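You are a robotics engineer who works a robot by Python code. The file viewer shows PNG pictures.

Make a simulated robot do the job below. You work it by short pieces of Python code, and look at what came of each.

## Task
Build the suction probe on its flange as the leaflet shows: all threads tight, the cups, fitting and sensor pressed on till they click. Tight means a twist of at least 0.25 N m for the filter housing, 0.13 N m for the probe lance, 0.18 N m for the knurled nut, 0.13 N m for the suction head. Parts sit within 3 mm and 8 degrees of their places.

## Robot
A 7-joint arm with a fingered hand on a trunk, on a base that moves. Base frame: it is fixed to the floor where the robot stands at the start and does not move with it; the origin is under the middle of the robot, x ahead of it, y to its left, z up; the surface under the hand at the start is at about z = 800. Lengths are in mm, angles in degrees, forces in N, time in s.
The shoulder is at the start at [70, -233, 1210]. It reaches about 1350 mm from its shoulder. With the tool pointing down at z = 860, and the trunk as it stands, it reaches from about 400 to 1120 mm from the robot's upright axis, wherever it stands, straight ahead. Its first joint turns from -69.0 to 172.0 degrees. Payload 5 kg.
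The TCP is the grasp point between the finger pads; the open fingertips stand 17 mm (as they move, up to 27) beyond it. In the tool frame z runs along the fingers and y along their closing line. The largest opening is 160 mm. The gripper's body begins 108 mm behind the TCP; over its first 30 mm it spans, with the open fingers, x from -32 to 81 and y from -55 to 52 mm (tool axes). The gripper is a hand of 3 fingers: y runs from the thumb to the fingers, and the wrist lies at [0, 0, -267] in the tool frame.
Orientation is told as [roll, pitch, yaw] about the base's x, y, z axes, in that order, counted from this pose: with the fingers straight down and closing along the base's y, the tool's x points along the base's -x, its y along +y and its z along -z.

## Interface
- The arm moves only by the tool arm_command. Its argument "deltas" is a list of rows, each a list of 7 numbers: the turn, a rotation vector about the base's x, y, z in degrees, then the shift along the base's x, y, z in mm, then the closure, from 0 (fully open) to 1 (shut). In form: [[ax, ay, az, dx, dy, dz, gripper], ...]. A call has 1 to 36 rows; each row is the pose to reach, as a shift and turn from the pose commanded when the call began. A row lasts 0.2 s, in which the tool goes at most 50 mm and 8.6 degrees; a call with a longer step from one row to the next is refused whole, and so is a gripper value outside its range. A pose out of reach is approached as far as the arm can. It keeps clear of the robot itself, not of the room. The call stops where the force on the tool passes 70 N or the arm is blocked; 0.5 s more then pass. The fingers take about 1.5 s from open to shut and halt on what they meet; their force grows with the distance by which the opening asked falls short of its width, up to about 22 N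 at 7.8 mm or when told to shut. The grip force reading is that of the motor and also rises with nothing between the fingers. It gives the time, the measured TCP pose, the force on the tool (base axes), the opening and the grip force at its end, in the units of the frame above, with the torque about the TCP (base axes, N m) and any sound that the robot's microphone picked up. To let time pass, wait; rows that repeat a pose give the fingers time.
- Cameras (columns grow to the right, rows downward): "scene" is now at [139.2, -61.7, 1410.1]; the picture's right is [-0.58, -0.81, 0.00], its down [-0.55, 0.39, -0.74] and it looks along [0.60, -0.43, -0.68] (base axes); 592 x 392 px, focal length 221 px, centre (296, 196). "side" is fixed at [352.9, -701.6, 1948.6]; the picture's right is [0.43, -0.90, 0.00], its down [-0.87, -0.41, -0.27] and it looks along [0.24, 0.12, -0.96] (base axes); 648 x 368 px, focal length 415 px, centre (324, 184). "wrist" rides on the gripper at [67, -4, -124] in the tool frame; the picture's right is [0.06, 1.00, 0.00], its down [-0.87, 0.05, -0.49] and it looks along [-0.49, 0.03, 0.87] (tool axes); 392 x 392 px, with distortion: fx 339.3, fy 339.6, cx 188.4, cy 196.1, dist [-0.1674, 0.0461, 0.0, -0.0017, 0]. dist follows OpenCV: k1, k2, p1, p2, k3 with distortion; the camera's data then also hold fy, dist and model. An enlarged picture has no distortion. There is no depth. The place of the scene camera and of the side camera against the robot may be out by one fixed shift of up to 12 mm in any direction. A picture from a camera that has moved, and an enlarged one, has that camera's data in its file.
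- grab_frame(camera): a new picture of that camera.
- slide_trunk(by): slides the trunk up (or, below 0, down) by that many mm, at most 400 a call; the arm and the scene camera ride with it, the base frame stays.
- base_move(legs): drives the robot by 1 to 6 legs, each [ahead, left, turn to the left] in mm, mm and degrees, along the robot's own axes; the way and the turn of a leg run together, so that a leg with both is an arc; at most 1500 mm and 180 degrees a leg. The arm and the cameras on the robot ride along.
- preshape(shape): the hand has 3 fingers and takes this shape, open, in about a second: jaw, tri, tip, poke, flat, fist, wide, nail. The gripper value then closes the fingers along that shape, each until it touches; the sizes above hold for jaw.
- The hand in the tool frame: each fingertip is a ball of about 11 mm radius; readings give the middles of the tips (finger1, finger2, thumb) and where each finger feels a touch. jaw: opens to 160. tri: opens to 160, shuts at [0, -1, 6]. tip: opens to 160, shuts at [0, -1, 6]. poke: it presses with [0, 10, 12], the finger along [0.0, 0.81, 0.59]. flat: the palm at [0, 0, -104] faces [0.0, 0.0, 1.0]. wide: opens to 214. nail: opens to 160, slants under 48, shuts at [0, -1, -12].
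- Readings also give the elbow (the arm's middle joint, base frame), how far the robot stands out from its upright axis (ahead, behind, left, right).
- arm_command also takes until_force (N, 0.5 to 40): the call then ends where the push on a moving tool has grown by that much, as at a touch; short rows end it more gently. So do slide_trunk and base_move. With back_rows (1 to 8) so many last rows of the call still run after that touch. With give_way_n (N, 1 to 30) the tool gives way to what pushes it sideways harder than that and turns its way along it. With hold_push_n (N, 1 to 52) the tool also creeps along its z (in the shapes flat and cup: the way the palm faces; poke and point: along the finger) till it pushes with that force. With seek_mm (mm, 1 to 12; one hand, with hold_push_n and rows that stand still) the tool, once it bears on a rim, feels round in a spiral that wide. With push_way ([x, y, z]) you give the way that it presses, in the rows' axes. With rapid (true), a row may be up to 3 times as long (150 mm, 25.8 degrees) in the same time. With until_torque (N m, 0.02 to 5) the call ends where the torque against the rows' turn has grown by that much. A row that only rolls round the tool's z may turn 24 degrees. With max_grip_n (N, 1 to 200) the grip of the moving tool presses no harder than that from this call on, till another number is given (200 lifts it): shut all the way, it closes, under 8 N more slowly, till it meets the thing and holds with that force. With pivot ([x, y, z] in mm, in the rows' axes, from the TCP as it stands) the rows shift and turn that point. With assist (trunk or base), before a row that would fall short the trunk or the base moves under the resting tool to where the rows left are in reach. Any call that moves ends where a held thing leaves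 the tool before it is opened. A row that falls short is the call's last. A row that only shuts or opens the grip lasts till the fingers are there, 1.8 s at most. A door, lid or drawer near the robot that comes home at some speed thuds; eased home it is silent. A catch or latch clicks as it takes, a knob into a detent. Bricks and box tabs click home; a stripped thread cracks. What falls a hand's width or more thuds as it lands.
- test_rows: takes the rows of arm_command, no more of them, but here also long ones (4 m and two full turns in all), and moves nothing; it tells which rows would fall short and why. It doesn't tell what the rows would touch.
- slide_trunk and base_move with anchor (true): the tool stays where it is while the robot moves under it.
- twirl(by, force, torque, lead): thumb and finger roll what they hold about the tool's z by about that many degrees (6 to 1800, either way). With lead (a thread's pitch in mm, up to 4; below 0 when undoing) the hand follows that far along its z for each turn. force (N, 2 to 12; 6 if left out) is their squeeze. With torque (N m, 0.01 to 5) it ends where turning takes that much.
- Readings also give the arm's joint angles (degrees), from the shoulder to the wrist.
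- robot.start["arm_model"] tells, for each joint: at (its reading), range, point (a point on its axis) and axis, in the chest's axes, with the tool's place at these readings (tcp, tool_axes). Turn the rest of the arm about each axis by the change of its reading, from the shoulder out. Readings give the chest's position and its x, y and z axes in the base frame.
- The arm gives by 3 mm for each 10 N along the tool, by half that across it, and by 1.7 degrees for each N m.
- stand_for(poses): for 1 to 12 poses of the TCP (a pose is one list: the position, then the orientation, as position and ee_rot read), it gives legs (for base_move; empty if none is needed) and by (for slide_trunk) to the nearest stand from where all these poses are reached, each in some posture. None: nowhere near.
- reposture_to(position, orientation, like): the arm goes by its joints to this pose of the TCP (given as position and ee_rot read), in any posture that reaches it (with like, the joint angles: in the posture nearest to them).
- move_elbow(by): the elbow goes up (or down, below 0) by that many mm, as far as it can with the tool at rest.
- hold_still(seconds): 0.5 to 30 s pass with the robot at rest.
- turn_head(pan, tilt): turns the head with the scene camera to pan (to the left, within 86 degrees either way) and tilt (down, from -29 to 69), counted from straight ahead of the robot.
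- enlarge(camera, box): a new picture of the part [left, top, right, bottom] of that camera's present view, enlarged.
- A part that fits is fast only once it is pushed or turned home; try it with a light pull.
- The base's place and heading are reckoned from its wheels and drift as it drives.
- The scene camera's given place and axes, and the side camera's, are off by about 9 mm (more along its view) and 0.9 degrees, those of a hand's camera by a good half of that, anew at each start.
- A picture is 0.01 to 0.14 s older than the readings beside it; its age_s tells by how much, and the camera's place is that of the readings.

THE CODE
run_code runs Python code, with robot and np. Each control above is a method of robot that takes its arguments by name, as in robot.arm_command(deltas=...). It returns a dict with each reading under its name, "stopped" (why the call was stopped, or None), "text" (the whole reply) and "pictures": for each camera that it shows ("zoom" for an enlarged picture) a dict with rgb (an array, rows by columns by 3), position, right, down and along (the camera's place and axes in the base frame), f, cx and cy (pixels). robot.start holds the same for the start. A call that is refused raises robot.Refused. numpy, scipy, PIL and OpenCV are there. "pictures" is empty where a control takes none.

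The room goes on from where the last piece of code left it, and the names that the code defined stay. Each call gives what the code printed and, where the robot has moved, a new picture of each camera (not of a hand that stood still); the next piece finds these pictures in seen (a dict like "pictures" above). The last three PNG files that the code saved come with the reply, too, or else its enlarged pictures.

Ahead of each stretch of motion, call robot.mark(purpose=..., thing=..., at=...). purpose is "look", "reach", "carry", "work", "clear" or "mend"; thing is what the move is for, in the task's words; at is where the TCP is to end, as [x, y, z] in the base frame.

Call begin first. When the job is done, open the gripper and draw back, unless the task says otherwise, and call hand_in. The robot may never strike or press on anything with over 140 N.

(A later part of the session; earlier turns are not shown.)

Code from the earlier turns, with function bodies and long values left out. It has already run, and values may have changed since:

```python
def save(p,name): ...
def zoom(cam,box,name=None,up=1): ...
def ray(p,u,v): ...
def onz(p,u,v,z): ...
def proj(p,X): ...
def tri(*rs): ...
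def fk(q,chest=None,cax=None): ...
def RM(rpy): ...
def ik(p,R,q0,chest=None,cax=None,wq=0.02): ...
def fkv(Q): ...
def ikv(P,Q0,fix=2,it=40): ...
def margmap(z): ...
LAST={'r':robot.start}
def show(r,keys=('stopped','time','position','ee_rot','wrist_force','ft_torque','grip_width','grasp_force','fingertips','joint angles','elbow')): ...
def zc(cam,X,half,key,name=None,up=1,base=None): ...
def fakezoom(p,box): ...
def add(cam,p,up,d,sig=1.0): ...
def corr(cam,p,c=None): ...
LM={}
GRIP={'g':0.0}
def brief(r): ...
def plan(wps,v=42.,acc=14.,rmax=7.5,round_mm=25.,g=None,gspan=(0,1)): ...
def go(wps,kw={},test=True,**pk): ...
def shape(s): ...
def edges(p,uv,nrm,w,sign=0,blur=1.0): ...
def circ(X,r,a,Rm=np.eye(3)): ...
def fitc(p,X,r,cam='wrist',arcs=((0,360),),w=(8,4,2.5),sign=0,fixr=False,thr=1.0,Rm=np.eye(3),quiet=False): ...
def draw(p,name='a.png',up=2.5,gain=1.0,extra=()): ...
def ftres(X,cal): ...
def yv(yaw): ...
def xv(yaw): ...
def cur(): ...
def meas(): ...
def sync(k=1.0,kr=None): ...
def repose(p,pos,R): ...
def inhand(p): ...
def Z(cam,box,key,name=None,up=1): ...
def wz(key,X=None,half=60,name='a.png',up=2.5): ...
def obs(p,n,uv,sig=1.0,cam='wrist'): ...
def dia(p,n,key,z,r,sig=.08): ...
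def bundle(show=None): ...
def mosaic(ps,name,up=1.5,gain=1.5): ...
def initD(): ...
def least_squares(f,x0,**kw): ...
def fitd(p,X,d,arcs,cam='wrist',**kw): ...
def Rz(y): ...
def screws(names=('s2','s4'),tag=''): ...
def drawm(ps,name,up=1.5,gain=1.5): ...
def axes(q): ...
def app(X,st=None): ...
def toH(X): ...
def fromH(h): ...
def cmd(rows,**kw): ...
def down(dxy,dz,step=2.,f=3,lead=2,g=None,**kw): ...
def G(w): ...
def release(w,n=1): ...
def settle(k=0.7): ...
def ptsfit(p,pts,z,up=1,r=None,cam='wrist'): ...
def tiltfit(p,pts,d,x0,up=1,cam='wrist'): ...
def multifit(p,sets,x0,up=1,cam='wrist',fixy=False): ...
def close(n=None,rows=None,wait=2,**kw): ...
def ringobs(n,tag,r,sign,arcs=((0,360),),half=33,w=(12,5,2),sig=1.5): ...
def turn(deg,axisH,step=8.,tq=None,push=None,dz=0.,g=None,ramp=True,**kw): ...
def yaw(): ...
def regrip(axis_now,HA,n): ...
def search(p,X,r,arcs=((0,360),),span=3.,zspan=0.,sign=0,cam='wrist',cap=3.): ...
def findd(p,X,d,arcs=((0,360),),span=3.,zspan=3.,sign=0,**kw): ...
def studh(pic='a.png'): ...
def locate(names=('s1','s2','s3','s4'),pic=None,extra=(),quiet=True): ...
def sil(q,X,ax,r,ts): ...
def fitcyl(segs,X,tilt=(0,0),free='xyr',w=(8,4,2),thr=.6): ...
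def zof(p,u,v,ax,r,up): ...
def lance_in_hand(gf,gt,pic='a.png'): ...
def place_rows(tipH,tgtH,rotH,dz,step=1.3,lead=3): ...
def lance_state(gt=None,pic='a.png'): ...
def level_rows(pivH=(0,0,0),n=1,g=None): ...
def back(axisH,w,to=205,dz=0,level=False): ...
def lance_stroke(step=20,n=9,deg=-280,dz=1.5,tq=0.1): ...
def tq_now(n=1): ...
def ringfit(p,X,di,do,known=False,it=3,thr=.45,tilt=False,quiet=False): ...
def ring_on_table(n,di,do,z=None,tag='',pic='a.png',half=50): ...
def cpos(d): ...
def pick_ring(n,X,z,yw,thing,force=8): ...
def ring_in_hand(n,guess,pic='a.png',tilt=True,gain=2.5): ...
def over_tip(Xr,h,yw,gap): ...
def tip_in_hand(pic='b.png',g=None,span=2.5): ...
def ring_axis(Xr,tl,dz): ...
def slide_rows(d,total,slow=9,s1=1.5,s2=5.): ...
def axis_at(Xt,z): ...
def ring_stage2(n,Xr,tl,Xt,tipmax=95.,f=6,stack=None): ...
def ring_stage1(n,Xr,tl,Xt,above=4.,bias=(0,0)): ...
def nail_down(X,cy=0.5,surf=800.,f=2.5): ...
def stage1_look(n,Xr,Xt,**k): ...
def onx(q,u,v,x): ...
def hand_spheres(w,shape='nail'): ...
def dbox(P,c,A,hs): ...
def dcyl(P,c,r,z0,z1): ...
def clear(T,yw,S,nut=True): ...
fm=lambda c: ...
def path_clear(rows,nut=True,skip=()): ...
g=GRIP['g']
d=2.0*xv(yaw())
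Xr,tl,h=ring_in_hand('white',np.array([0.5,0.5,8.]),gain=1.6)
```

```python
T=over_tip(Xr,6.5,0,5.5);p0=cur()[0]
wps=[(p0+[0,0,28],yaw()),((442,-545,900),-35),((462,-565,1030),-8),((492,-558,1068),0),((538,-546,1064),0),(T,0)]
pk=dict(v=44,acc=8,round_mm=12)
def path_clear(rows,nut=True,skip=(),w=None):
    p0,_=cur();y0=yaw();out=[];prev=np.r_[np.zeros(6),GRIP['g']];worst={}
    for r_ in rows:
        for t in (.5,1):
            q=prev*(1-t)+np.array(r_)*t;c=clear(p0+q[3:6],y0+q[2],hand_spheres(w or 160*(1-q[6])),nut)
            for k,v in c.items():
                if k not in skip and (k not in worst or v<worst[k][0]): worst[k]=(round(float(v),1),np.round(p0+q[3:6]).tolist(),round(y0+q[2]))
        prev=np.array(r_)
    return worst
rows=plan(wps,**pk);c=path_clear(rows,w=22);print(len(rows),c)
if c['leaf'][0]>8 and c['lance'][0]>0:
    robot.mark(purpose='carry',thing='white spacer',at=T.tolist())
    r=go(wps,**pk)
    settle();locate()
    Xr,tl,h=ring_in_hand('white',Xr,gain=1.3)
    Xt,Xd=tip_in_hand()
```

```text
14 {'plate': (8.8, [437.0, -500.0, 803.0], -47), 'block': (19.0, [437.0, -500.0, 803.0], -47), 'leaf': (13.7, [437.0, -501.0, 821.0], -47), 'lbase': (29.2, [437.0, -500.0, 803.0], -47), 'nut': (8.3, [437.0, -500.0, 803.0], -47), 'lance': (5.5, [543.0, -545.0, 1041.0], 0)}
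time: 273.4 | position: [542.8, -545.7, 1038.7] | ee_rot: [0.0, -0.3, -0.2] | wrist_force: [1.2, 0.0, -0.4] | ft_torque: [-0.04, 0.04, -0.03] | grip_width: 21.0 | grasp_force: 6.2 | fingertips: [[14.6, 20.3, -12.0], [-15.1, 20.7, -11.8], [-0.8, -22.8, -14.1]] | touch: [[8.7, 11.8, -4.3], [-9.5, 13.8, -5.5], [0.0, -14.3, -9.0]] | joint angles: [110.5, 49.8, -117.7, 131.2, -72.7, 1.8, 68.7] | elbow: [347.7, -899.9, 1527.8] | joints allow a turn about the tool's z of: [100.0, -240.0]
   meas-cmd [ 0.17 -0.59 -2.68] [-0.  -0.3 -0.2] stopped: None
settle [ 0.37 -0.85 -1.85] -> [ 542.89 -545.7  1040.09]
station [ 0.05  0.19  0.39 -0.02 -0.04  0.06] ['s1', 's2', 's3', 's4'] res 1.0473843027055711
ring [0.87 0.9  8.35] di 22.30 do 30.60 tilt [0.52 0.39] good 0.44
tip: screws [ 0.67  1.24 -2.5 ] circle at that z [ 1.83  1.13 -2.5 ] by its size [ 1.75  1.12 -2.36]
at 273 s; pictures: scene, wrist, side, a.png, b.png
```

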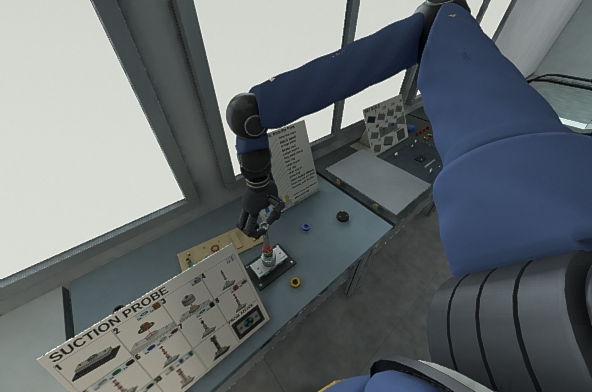

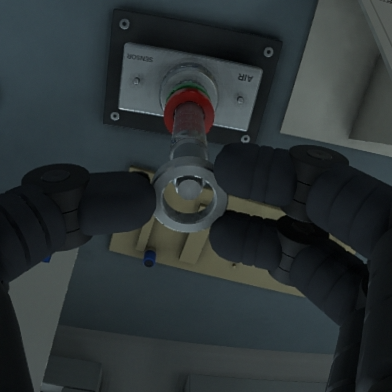

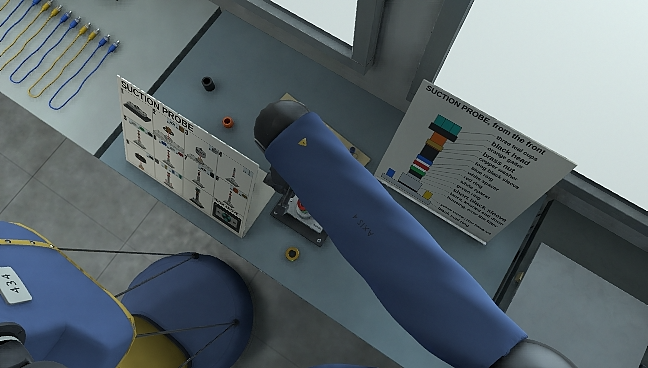

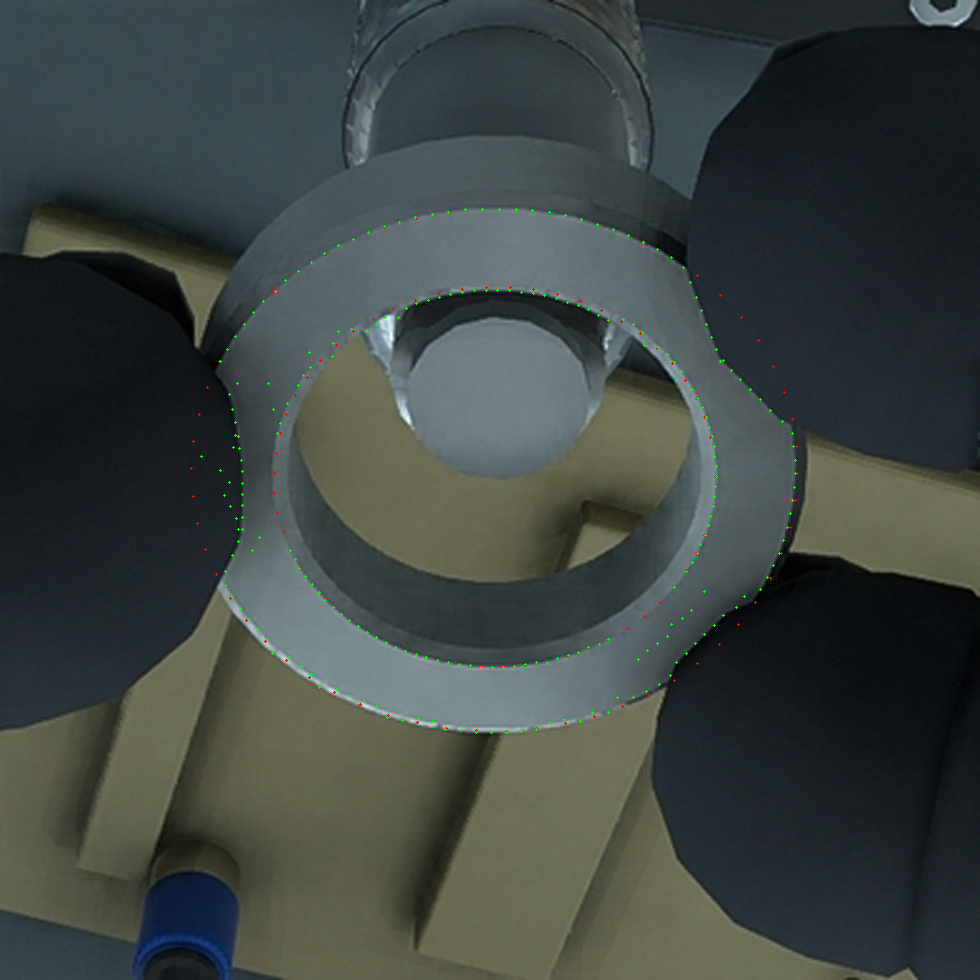

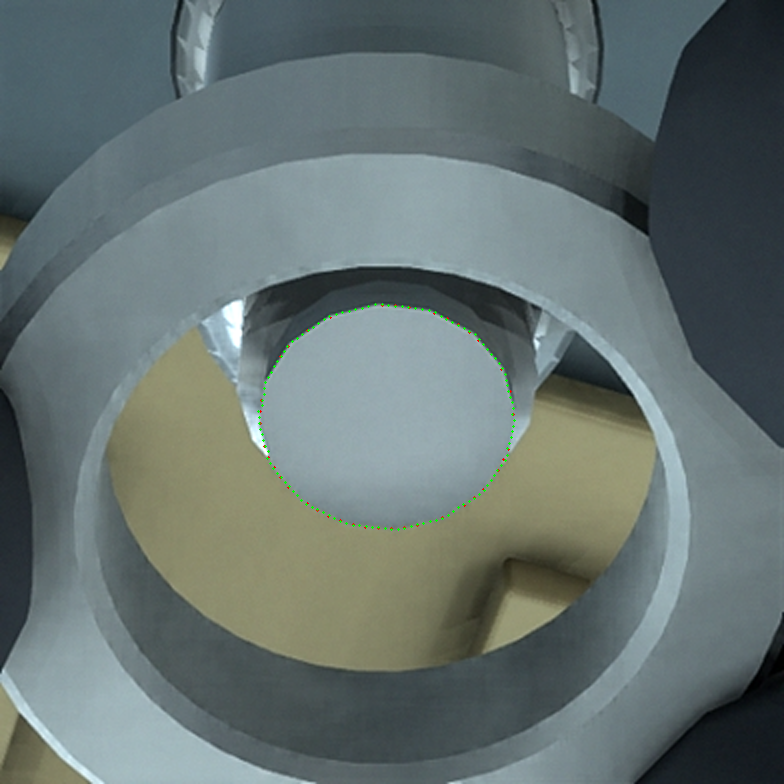

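```python
Xt,Xd=stage1_look('white',Xr,(Xt+Xd)/2,bias=(-0.3,0.3))
```

```text
shift [0.39 0.45 0.  ] down 36.281079403526995
time: 275.5 | position: [542.5, -545.0, 1004.9] | ee_rot: [0.0, -0.4, -0.2] | wrist_force: [0.9, 0.1, -0.5] | ft_torque: [-0.01, 0.01, 0.02] | grip_width: 21.0 | grasp_force: 5.5 | fingertips: [[14.6, 20.3, -12.0], [-15.1, 20.7, -11.8], [-0.8, -22.8, -14.1]] | touch: [[9.4, 11.8, -4.4], [-8.7, 14.0, -5.2], [0.0, -14.2, -8.2]] | joint angles: [107.0, 49.4, -118.5, 130.2, -71.3, -1.8, 67.9] | elbow: [354.1, -897.0, 1509.7] | joints allow a turn about the tool's z of: [100.0, -240.0]
   meas-cmd [-0.78  0.25  1.09] [-0.  -0.4 -0.2] stopped: None
settle [-0.92 -0.02  1.21] -> [ 542.64 -545.26 1004.65]
station [-0.15  1.47  0.08 -0.07 -0.06  0.07] ['s2', 's3', 's4'] res 1.1021621086285147
tip: screws [ 1.1   0.97 31.98] circle at that z [ 1.23  1.06 31.98] by its size [ 1.23  1.06 31.99]
at 276 s; pictures: scene, wrist, side, b.png, a.png
```

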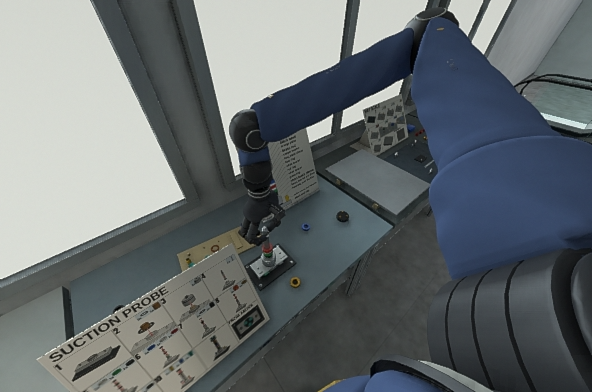

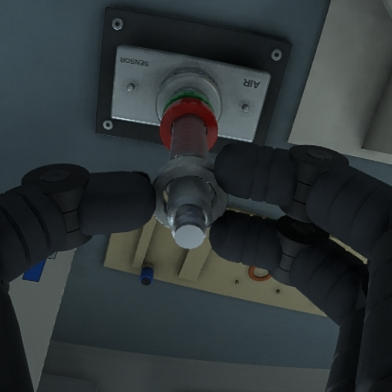

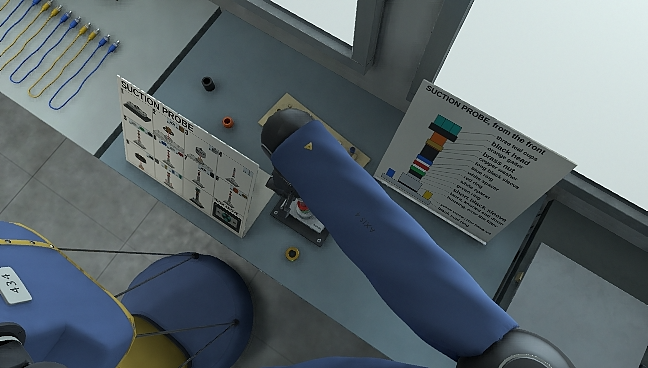

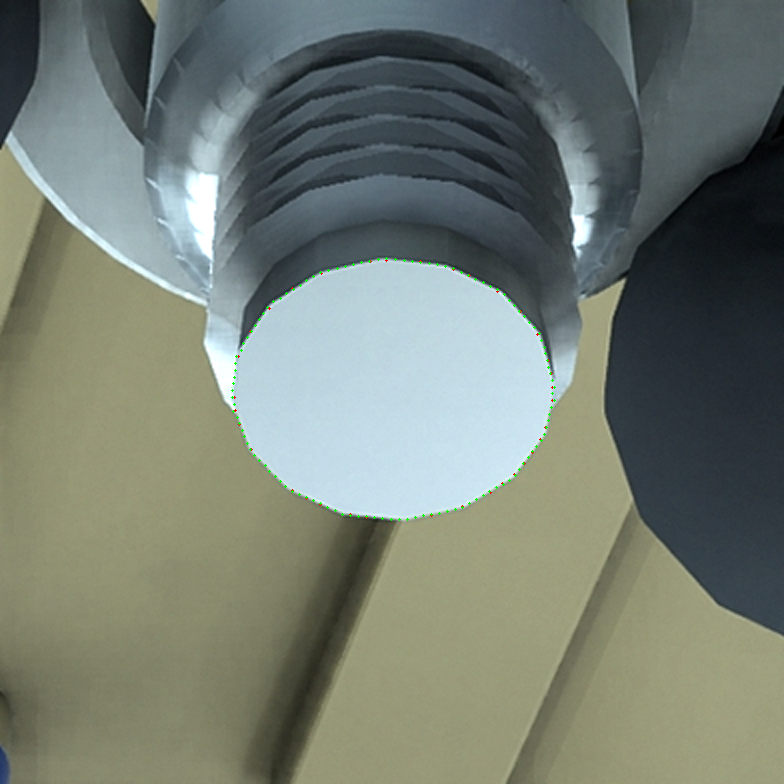

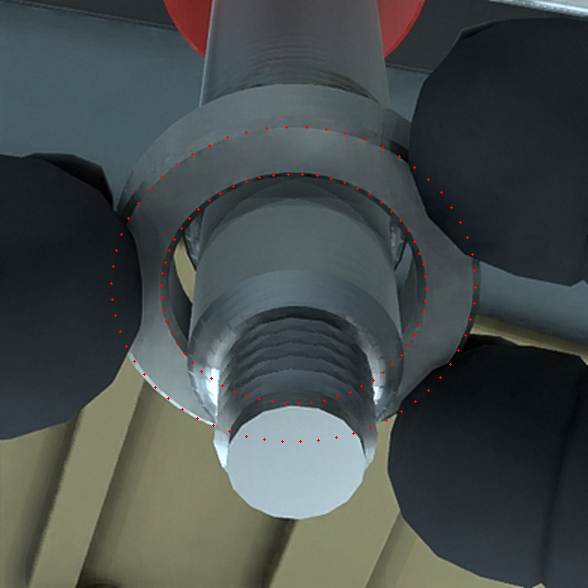

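```python
r=ring_stage2('white',Xr,np.zeros(2),(Xt+Xd)/2,f=6)
if not r['stopped']:
    settle()
    robot.mark(purpose='clear',thing='white spacer',at=cur()[0].tolist())
    r=cmd(release(46))
    p=zc('scene',LM['boss']+[0,0,80],24,'_s',None);draw(p,'b.png',1.4,1.4)
    p=wz('_w',LM['boss']+[0,0,80],60,None);draw(p,'a.png',1.6,1.6)
```

```text
shift [0.13 0.08 0.  ] gap 4.864741066874531 total 63.012742561574754
time: 278.9 | position: [544.6, -543.7, 940.4] | ee_rot: [0.0, -0.3, -0.2] | wrist_force: [0.7, 0.4, 0.7] | ft_torque: [-0.04, 0.05, 0.04] | grip_width: 20.5 | grasp_force: 3.9 | fingertips: [[14.7, 19.1, -12.9], [-14.8, 19.9, -11.9], [-0.8, -23.5, -13.2]] | touch: [[8.9, 11.3, -3.4], [-9.1, 12.8, -3.3], [0.3, -14.7, -7.4]] | joint angles: [102.0, 48.1, -121.5, 127.6, -67.2, -7.5, 66.0] | elbow: [374.2, -893.0, 1475.0] | joints allow a turn about the tool's z of: [100.0, -240.0]
   meas-cmd [ 1.83  1.48 -1.24] [-0.  -0.3 -0.2] stopped: None
settle [ 1.07  1.37 -1.64] -> [ 543.51 -544.22  940.49]
time: 280.1 | position: [544.6, -543.6, 940.8] | ee_rot: [0.0, -0.4, -0.2] | wrist_force: [-0.3, -0.5, 0.2] | mean force: [0.1, -0.25, -0.05] | ft_torque: [0.01, 0.02, 0.0] | grip_width: 47.5 | grasp_force: 0.0 | fingertips: [[15.1, 32.8, -11.9], [-15.7, 32.9, -12.6], [-0.1, -34.8, -13.6]] | joint angles: [102.0, 48.1, -121.5, 127.6, -67.2, -7.5, 66.0] | elbow: [374.2, -893.0, 1475.0] | joints allow a turn about the tool's z of: [100.0, -240.0]
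   meas-cmd [1.09 0.62 0.31] [-0.  -0.4 -0.2] stopped: None
at 280 s; pictures: scene, wrist, side, b.png, a.png
```

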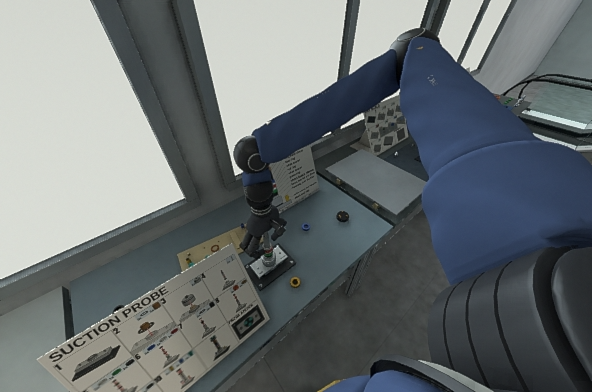

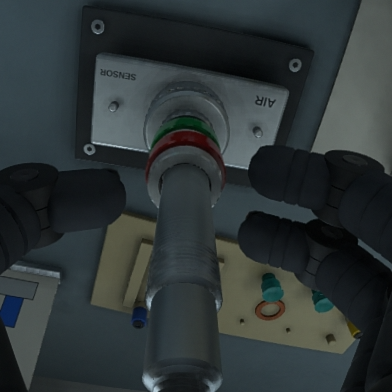

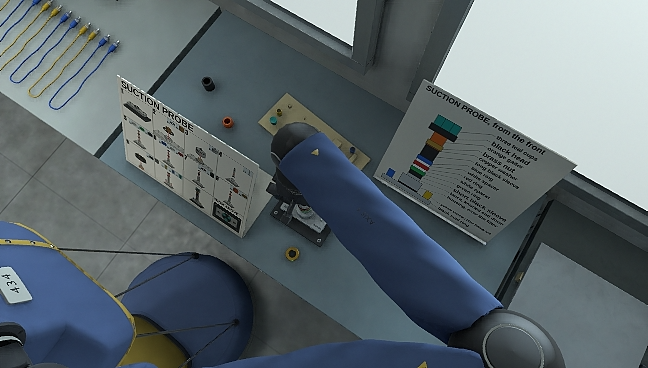

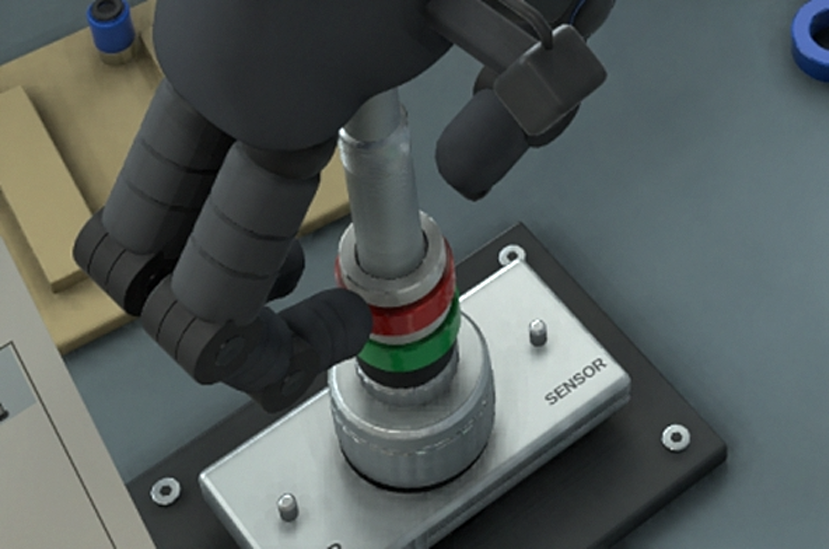

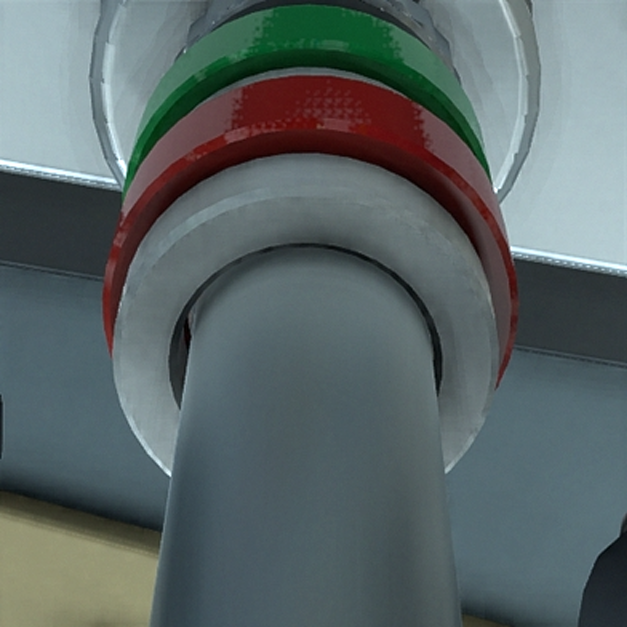

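```python
p0=cur()[0];T=LM['blue']-0.8*yv(0);T[2]=840
robot.mark(purpose='reach',thing='blue ring',at=T.tolist())
wps=[(p0+[62,-2,14],0),((612,-640,930),0),((575,-760,870),0),(T,0)]
r=go(wps,v=44,acc=12,round_mm=14)
settle()
p,X,di,do=ring_on_table('blue',22.4,34.35,811,half=55)
draw(p,'a.png',1.6,1.5)
```

```text
time: 283.5 | position: [561.1, -782.6, 841.6] | ee_rot: [0.0, -0.4, -0.2] | wrist_force: [-1.0, 0.8, 1.2] | ft_torque: [-0.06, 0.0, 0.01] | grip_width: 47.3 | grasp_force: 0.1 | fingertips: [[15.1, 32.8, -11.9], [-15.2, 33.8, -11.6], [-0.1, -34.8, -13.6]] | joint angles: [94.8, 64.1, -123.5, 107.7, -61.1, -7.0, 31.3] | elbow: [238.4, -963.2, 1414.4] | joints allow a turn about the tool's z of: [140.0, -200.0]
   meas-cmd [-4.78 -1.04  1.6 ] [-0.  -0.4 -0.2] stopped: None
settle [0.65 0.45 0.31] -> [ 561.55 -782.28  841.82]
ring [ 563.8  -781.51  811.  ] di 22.41 do 34.40 tilt [0. 0.] good 0.94
at 284 s; pictures: scene, wrist, side, a.png
```

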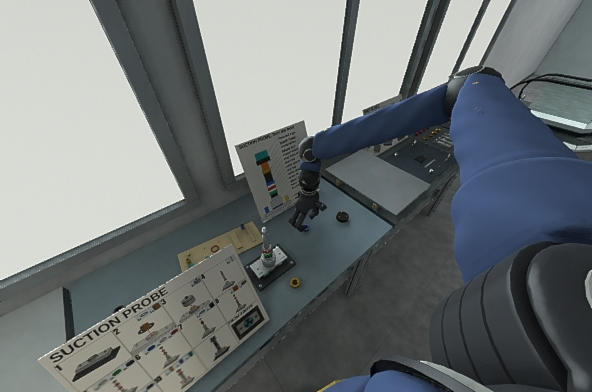

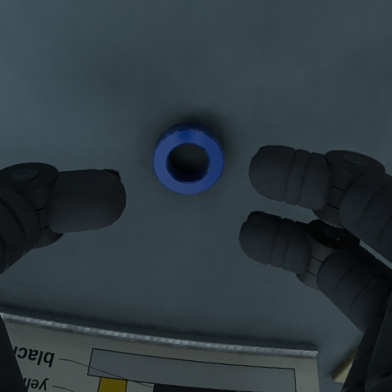

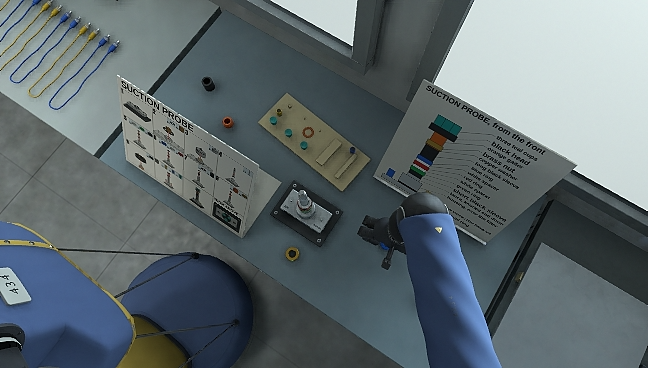

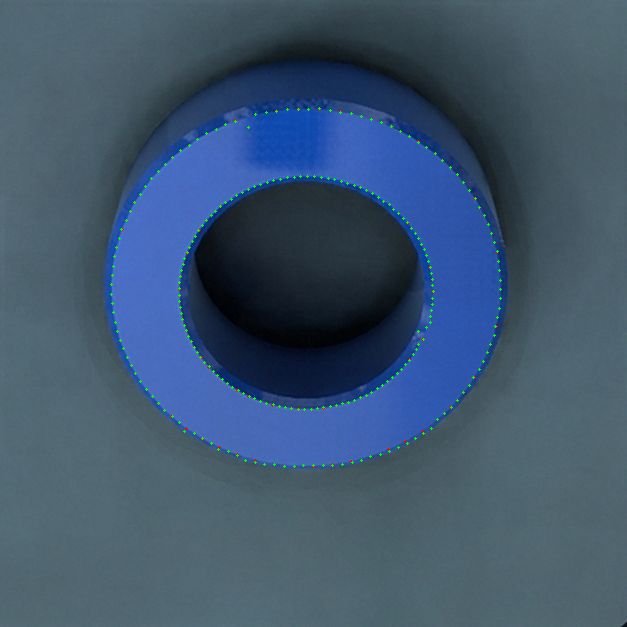

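```python
r=nail_down(X-[1.5,0,0],0.8)
Xr,tl,h=ring_in_hand('blue',np.array([0,0.5,12.]),pic=None,tilt=False)
if LAST['r']['position'][2]<802 and abs(Xr[0])<3:
    r=close(7,wait=3,hold_push_n=2.5)
    Xr,tl,h=ring_in_hand('blue',np.array([Xr[0],0.5,12.]),gain=1.5)
```

```text
time: 286.6 | position: [565.9, -782.9, 799.5] | ee_rot: [0.1, -0.4, -0.2] | wrist_force: [0.4, 0.4, 1.4] | ft_torque: [0.02, 0.03, 0.02] | grip_width: 47.3 | grasp_force: 0.1 | fingertips: [[15.1, 32.8, -11.9], [-15.4, 32.6, -11.9], [-0.1, -34.8, -13.6]] | touch: [[19.6, 27.4, -0.6], -, -] | joint angles: [88.1, 63.1, -120.0, 104.4, -59.1, -8.8, 29.3] | elbow: [246.9, -962.1, 1388.5] | joints allow a turn about the tool's z of: [140.0, -200.0] | stopped in row 12: the force on the tool changed by as much as was asked; the commanded pose now lies on the row's line, as far along as the tool got
   meas-cmd [ 3.6  -0.59  2.3 ] [ 0.1 -0.4 -0.2] stopped: stopped in row 12: the force on the tool changed by as much as was asked; the commanded pose now lies on the row's line, as far along as the tool got
ring [-0.97  1.48 11.84] di 22.40 do 34.35 tilt [0. 0.] good 0.92
time: 288.7 | position: [565.8, -782.2, 797.7] | ee_rot: [0.1, -0.4, -0.2] | wrist_force: [-0.7, -0.3, 2.1] | mean force: [0.14, -0.08, 1.92] | ft_torque: [0.03, 0.04, 0.0] | grip_width: 25.3 | grasp_force: 5.5 | fingertips: [[14.8, 21.6, -12.1], [-14.8, 21.3, -12.4], [-1.1, -26.5, -13.2]] | touch: [[11.1, 16.6, -6.2], [-10.9, 14.3, -10.1], [0.0, -16.9, -13.3]] | joint angles: [88.0, 63.1, -120.0, 104.3, -59.0, -8.8, 29.3] | elbow: [246.9, -962.1, 1388.5] | joints allow a turn about the tool's z of: [140.0, -200.0]
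   meas-cmd [-0.1  0.7 -1.8] [ 0.1 -0.4 -0.2] stopped: None
ring [-0.82  0.37 12.68] di 22.40 do 34.35 tilt [0.2  0.58] good 0.78
at 289 s; pictures: scene, wrist, side, a.png
```

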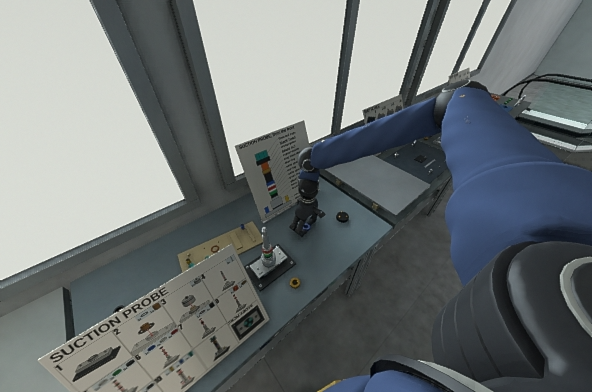

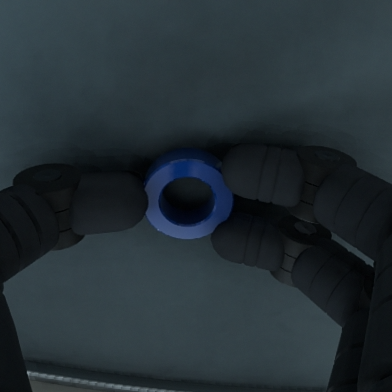

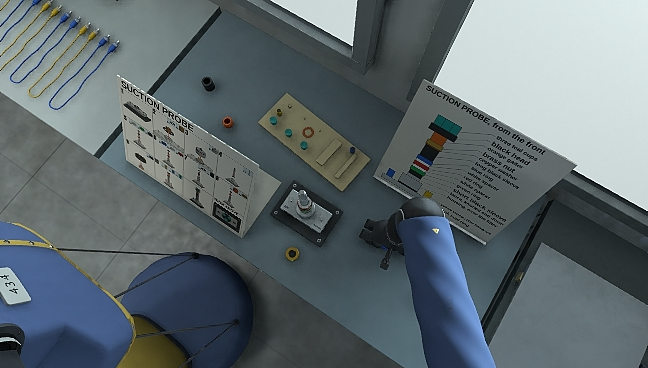

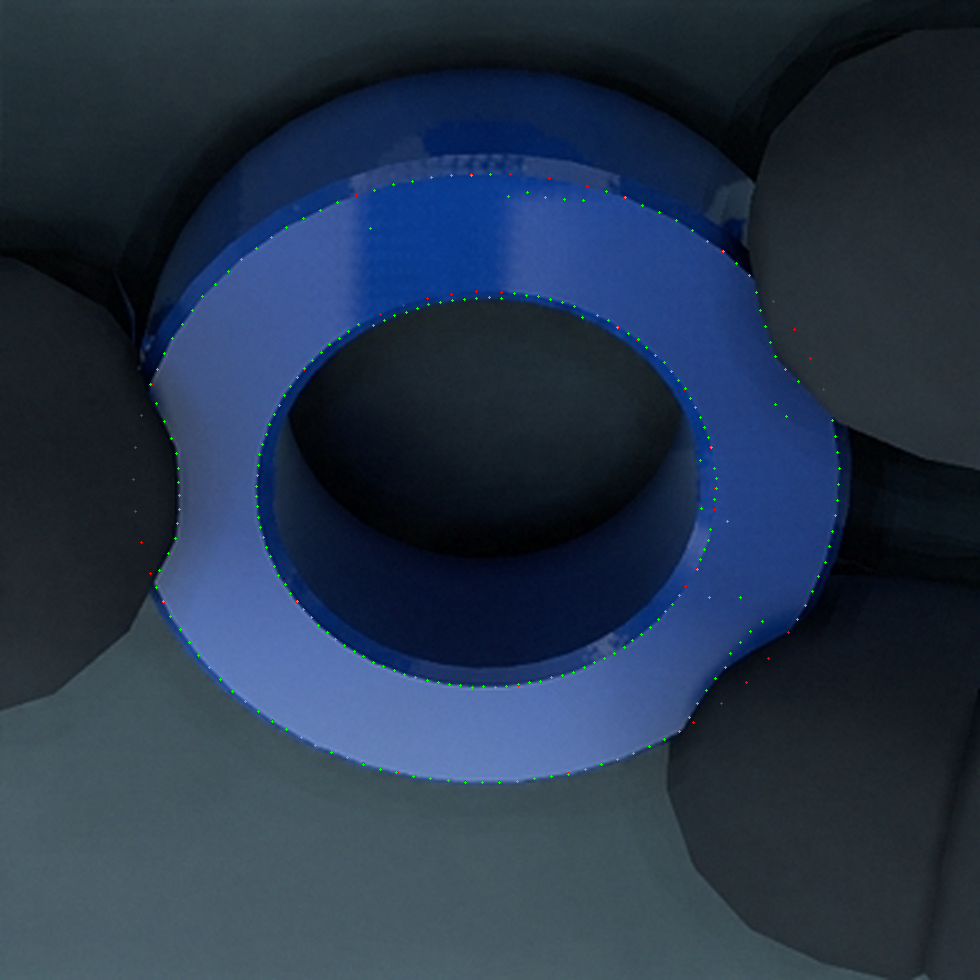

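```python
T=over_tip(Xr,11,0,6);p0=cur()[0]
wps=[(p0+[0,0,50],0),((560,-720,1000),0),((552,-660,1062),0),((546,-560,1066),0),(T,0)]
pk=dict(v=46,acc=9,round_mm=14)
c=path_clear(plan(wps,**pk),w=26);print(c['lance'],c['leaf'])
robot.mark(purpose='carry',thing='blue ring',at=T.tolist())
r=go(wps,**pk)
settle();locate()
Xr,tl,h=ring_in_hand('blue',Xr,pic=None);draw(h,'a.png',1.6,1.4)
Xt,Xd=tip_in_hand()
```

```text
(6.3, [545.0, -545.0, 1042.0], 0) (42.5, [545.0, -545.0, 1042.0], 0)
time: 292.0 | position: [545.7, -543.0, 1040.6] | ee_rot: [0.0, -0.4, -0.2] | wrist_force: [0.2, -0.4, -0.7] | ft_torque: [0.03, 0.01, 0.01] | grip_width: 24.8 | grasp_force: 7.1 | fingertips: [[15.0, 22.0, -11.8], [-14.8, 21.3, -12.4], [-1.1, -26.5, -13.2]] | touch: [[10.2, 14.8, -9.2], [-9.4, 13.6, -8.7], [-0.3, -16.4, -13.4]] | joint angles: [112.1, 48.7, -120.4, 131.0, -70.7, 1.8, 69.0] | elbow: [349.3, -893.5, 1542.7] | joints allow a turn about the tool's z of: [100.0, -240.0]
   meas-cmd [ 0.91  1.85 -1.09] [-0.  -0.4 -0.2] stopped: None
settle [ 1.37  1.71 -0.87] -> [ 545.75 -543.66 1041.08]
station [ 0.01  0.84 -0.16 -0.05 -0.05  0.08] ['s1', 's2', 's3', 's4'] res 1.158465975812457
ring [-0.64  0.57 12.25] di 22.40 do 34.35 tilt [-0.53  1.16] good 0.65
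tip: screws [-2.55 -0.77 -4.31] circle at that z [-1.14 -1.28 -4.31] by its size [-0.97 -1.28 -4.64]
at 292 s; pictures: scene, wrist, side, a.png, b.png
```

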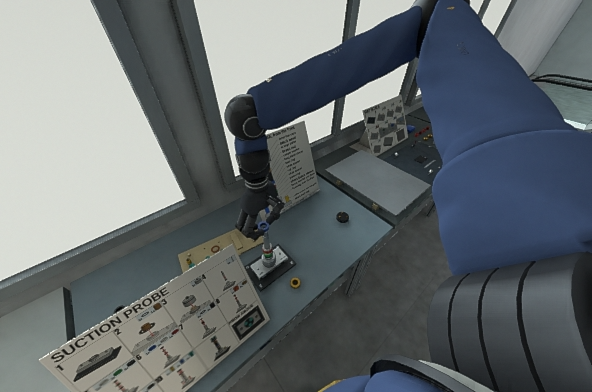

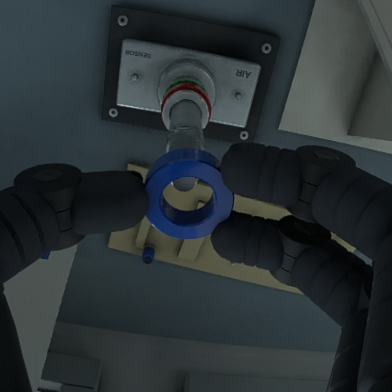

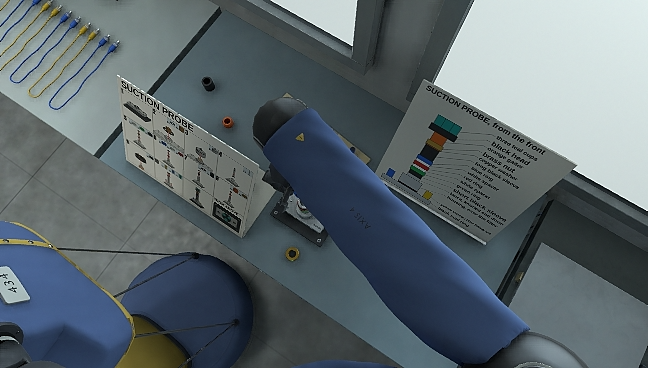

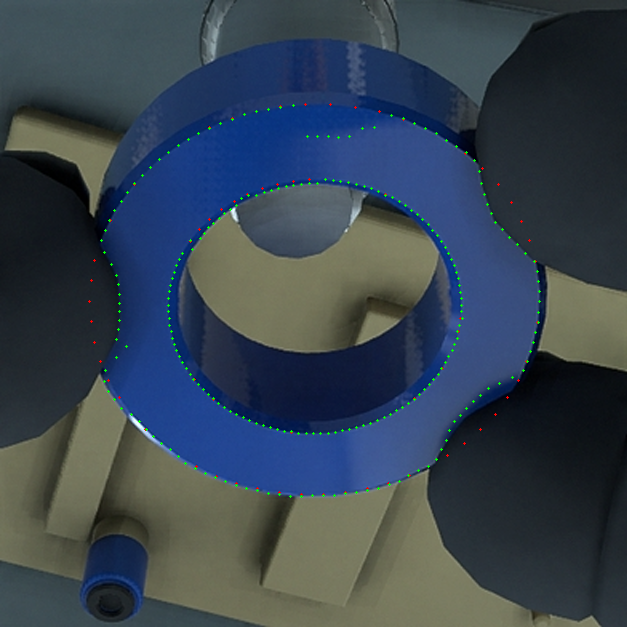

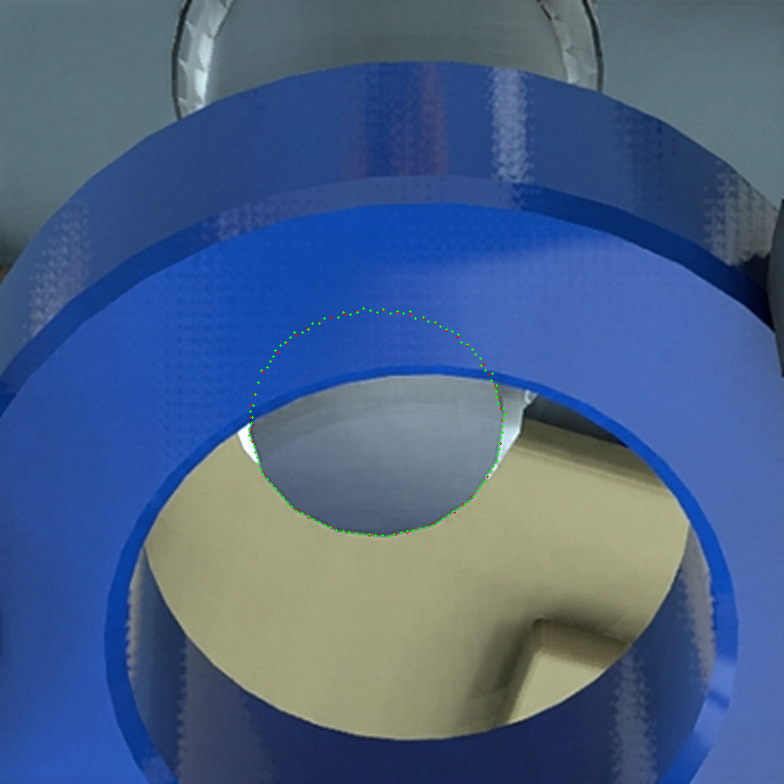

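```python
Xt,Xd=stage1_look('blue',Xr,(Xt+Xd)/2,bias=(0.5,0.8))
```

```text
shift [-0.15 -1.12  0.  ] down 37.727651748302506
time: 294.2 | position: [545.0, -544.6, 1003.4] | ee_rot: [0.0, -0.4, -0.2] | wrist_force: [-0.3, 0.5, 0.7] | ft_torque: [0.04, -0.03, 0.02] | grip_width: 23.8 | grasp_force: 7.0 | fingertips: [[15.0, 22.0, -11.8], [-14.8, 21.3, -12.4], [-1.1, -26.5, -13.2]] | touch: [[9.8, 14.9, -8.4], [-10.4, 13.4, -7.8], [0.0, -17.2, -12.8]] | joint angles: [108.9, 48.3, -122.1, 129.8, -68.6, -1.9, 67.8] | elbow: [359.3, -889.1, 1525.9] | joints allow a turn about the tool's z of: [100.0, -240.0]
   meas-cmd [-0.6   0.18  0.05] [-0.  -0.4 -0.2] stopped: None
settle [-0.65 -0.27  0.4 ] -> [ 545.15 -544.96 1003.64]
station [-0.43  0.92 -0.16 -0.05 -0.07  0.06] ['s2', 's3', 's4'] res 1.1801616059053686
tip: screws [-0.41  0.64 33.09] circle at that z [-0.62  0.89 33.09] by its size [-0.7   0.88 33.19]
at 294 s; pictures: scene, wrist, side, b.png, a.png
```

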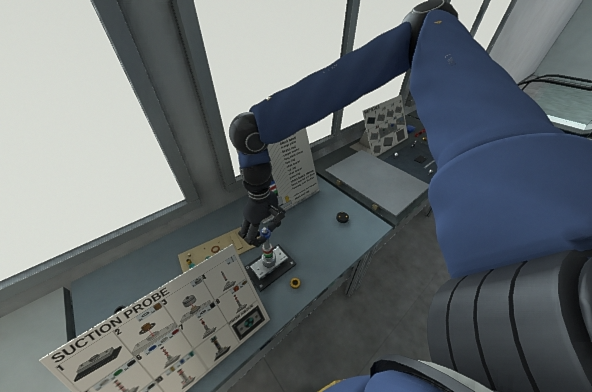

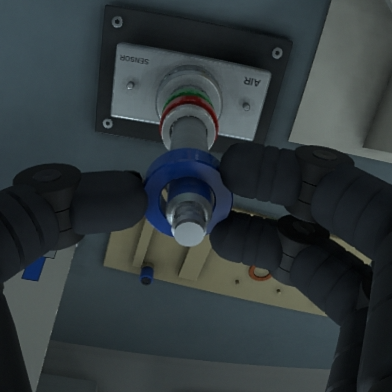

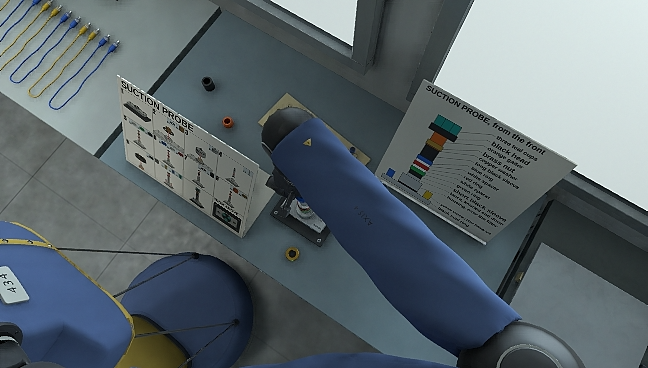

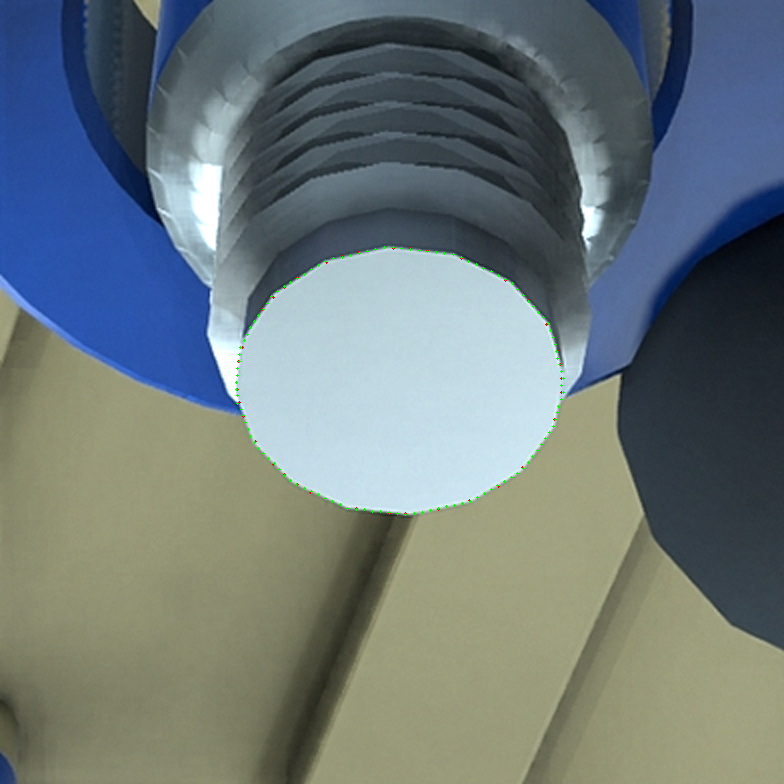

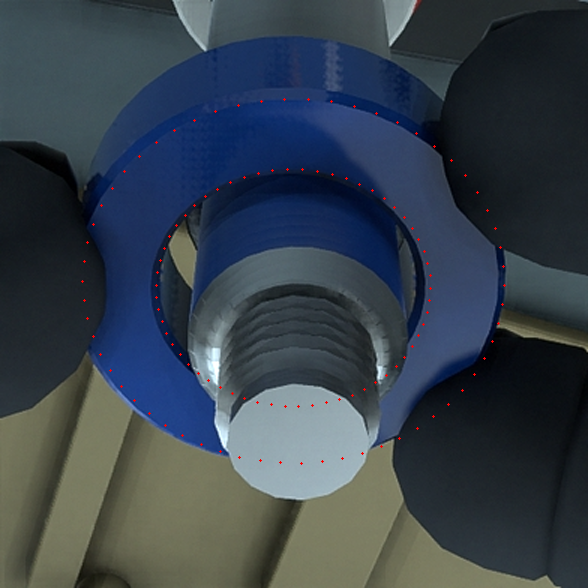

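```python
r=ring_stage2('blue',Xr,np.zeros(2),(Xt+Xd)/2,f=6)
if not r['stopped']:
    settle()
    robot.mark(purpose='clear',thing='blue ring',at=cur()[0].tolist())
    r=cmd(release(46))
    p=zc('scene',LM['boss']+[0,0,80],24,'_s',None);draw(p,'b.png',1.4,1.4)
    locate()
    p=wz('_w',LM['boss']+[0,0,95],60,None)
    X0=app(np.r_[LM['tip'][:2],944.]);X1=search(p,X0,17.2,arcs=((90,270),),span=2,zspan=4);X1=fitd(p,X1,34.35,((90,270),),w=(3,2),thr=.3);print(X1-X0)
    draw(p,'a.png',1.6,1.6)
```

```text
shift [-0.25  0.25  0.  ] gap 3.1077155482136742 total 61.85846418256236
time: 295.8 | position: [544.8, -545.2, 1000.0] | ee_rot: [0.0, -0.4, -0.2] | wrist_force: [-1.4, 2.1, -1.5] | ft_torque: [-0.03, 0.02, 0.01] | grip_width: 23.5 | grasp_force: 6.7 | fingertips: [[14.8, 21.7, -12.4], [-14.8, 21.3, -12.4], [0.0, -27.9, -13.3]] | touch: [[9.5, 14.9, -10.1], [-10.9, 14.2, -9.1], [-0.4, -16.8, -13.2]] | joint angles: [108.4, 48.4, -121.9, 129.6, -68.5, -2.3, 67.6] | elbow: [359.0, -891.2, 1521.0] | joints allow a turn about the tool's z of: [100.0, -240.0] | stopped in row 5: the force on the tool changed by as much as was asked; the commanded pose now lies on the row's line, as far along as the tool got
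   meas-cmd [-0.1  -0.48 58.22] [-0.  -0.4 -0.2] stopped: stopped in row 5: the force on the tool changed by as much as was asked; the commanded pose now lies on the row's line, as far along as the tool got
at 296 s; pictures: scene, wrist, side
```

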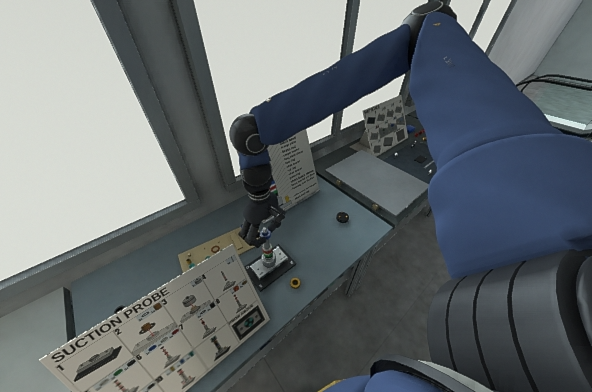

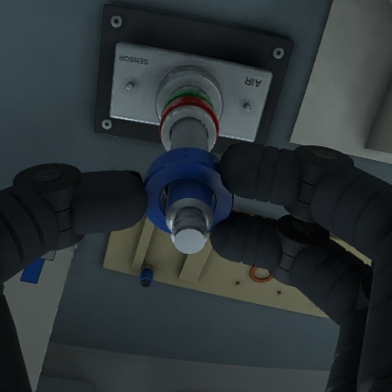

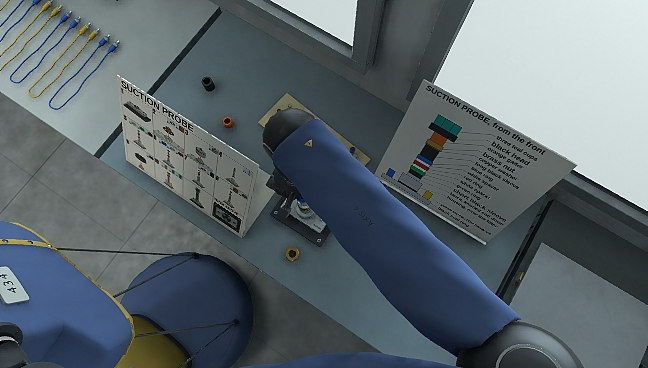

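```python
settle();locate();g=(Xt+Xd)/2;g[2]=toH(app(LM['tip']))[2]
Xt,Xd=tip_in_hand(g=g,pic=None)
Xr2,tl,h=ring_in_hand('blue',Xr,gain=1.8)
```

```text
settle [ 0.25 -0.68 -0.29] -> [ 545.08 -545.19  999.8 ]
station [-0.31  1.2   0.26 -0.07 -0.06  0.06] ['s2', 's3', 's4'] res 1.214485703165413
tip: screws [-0.66  0.88 37.14] circle at that z [-0.78  0.97 37.14] by its size [-0.78  0.97 37.14]
ring [-0.68  0.26 12.41] di 22.40 do 34.35 tilt [ 4.21 -0.59] good 0.44
at 296 s; pictures: a.png
```

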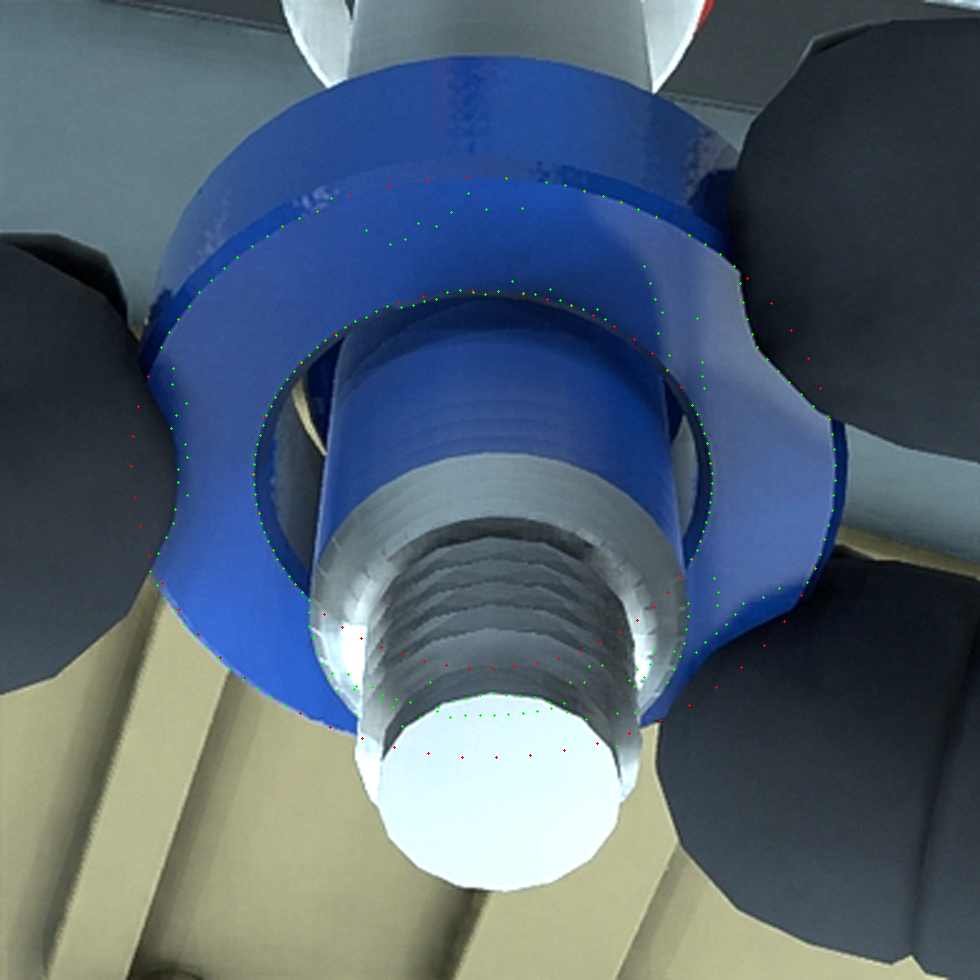

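```python
rows=place_rows(np.array([-1.5,0.3,1.5]),np.array([-1.4,1.1,1.5]),[0,-2.0,0],9,step=1.5,lead=2)
r=cmd(rows,until_force=7)
Xr2,tl,h=ring_in_hand('blue',Xr,gain=1.8)
```

```text
time: 297.4 | position: [545.4, -543.7, 991.8] | ee_rot: [0.1, -2.0, -0.2] | wrist_force: [0.4, -0.7, -0.5] | ft_torque: [0.01, 0.03, -0.01] | grip_width: 24.4 | grasp_force: 7.4 | fingertips: [[14.5, 20.7, -11.3], [-14.8, 21.3, -12.4], [0.0, -27.9, -13.3]] | touch: [[10.0, 15.1, -10.0], [-9.5, 14.1, -7.0], [-0.2, -17.1, -13.3]] | joint angles: [107.4, 48.7, -122.0, 130.5, -67.7, -5.3, 68.0] | elbow: [361.1, -895.0, 1514.1] | joints allow a turn about the tool's z of: [100.0, -240.0]
   meas-cmd [0.17 0.69 0.95] [ 0.1 -0.  -0.2] stopped: None
ring [-0.69 -0.04 12.79] di 22.40 do 34.35 tilt [ 3.99 -0.1 ] good 0.44
at 297 s; pictures: scene, wrist, side, a.png
```

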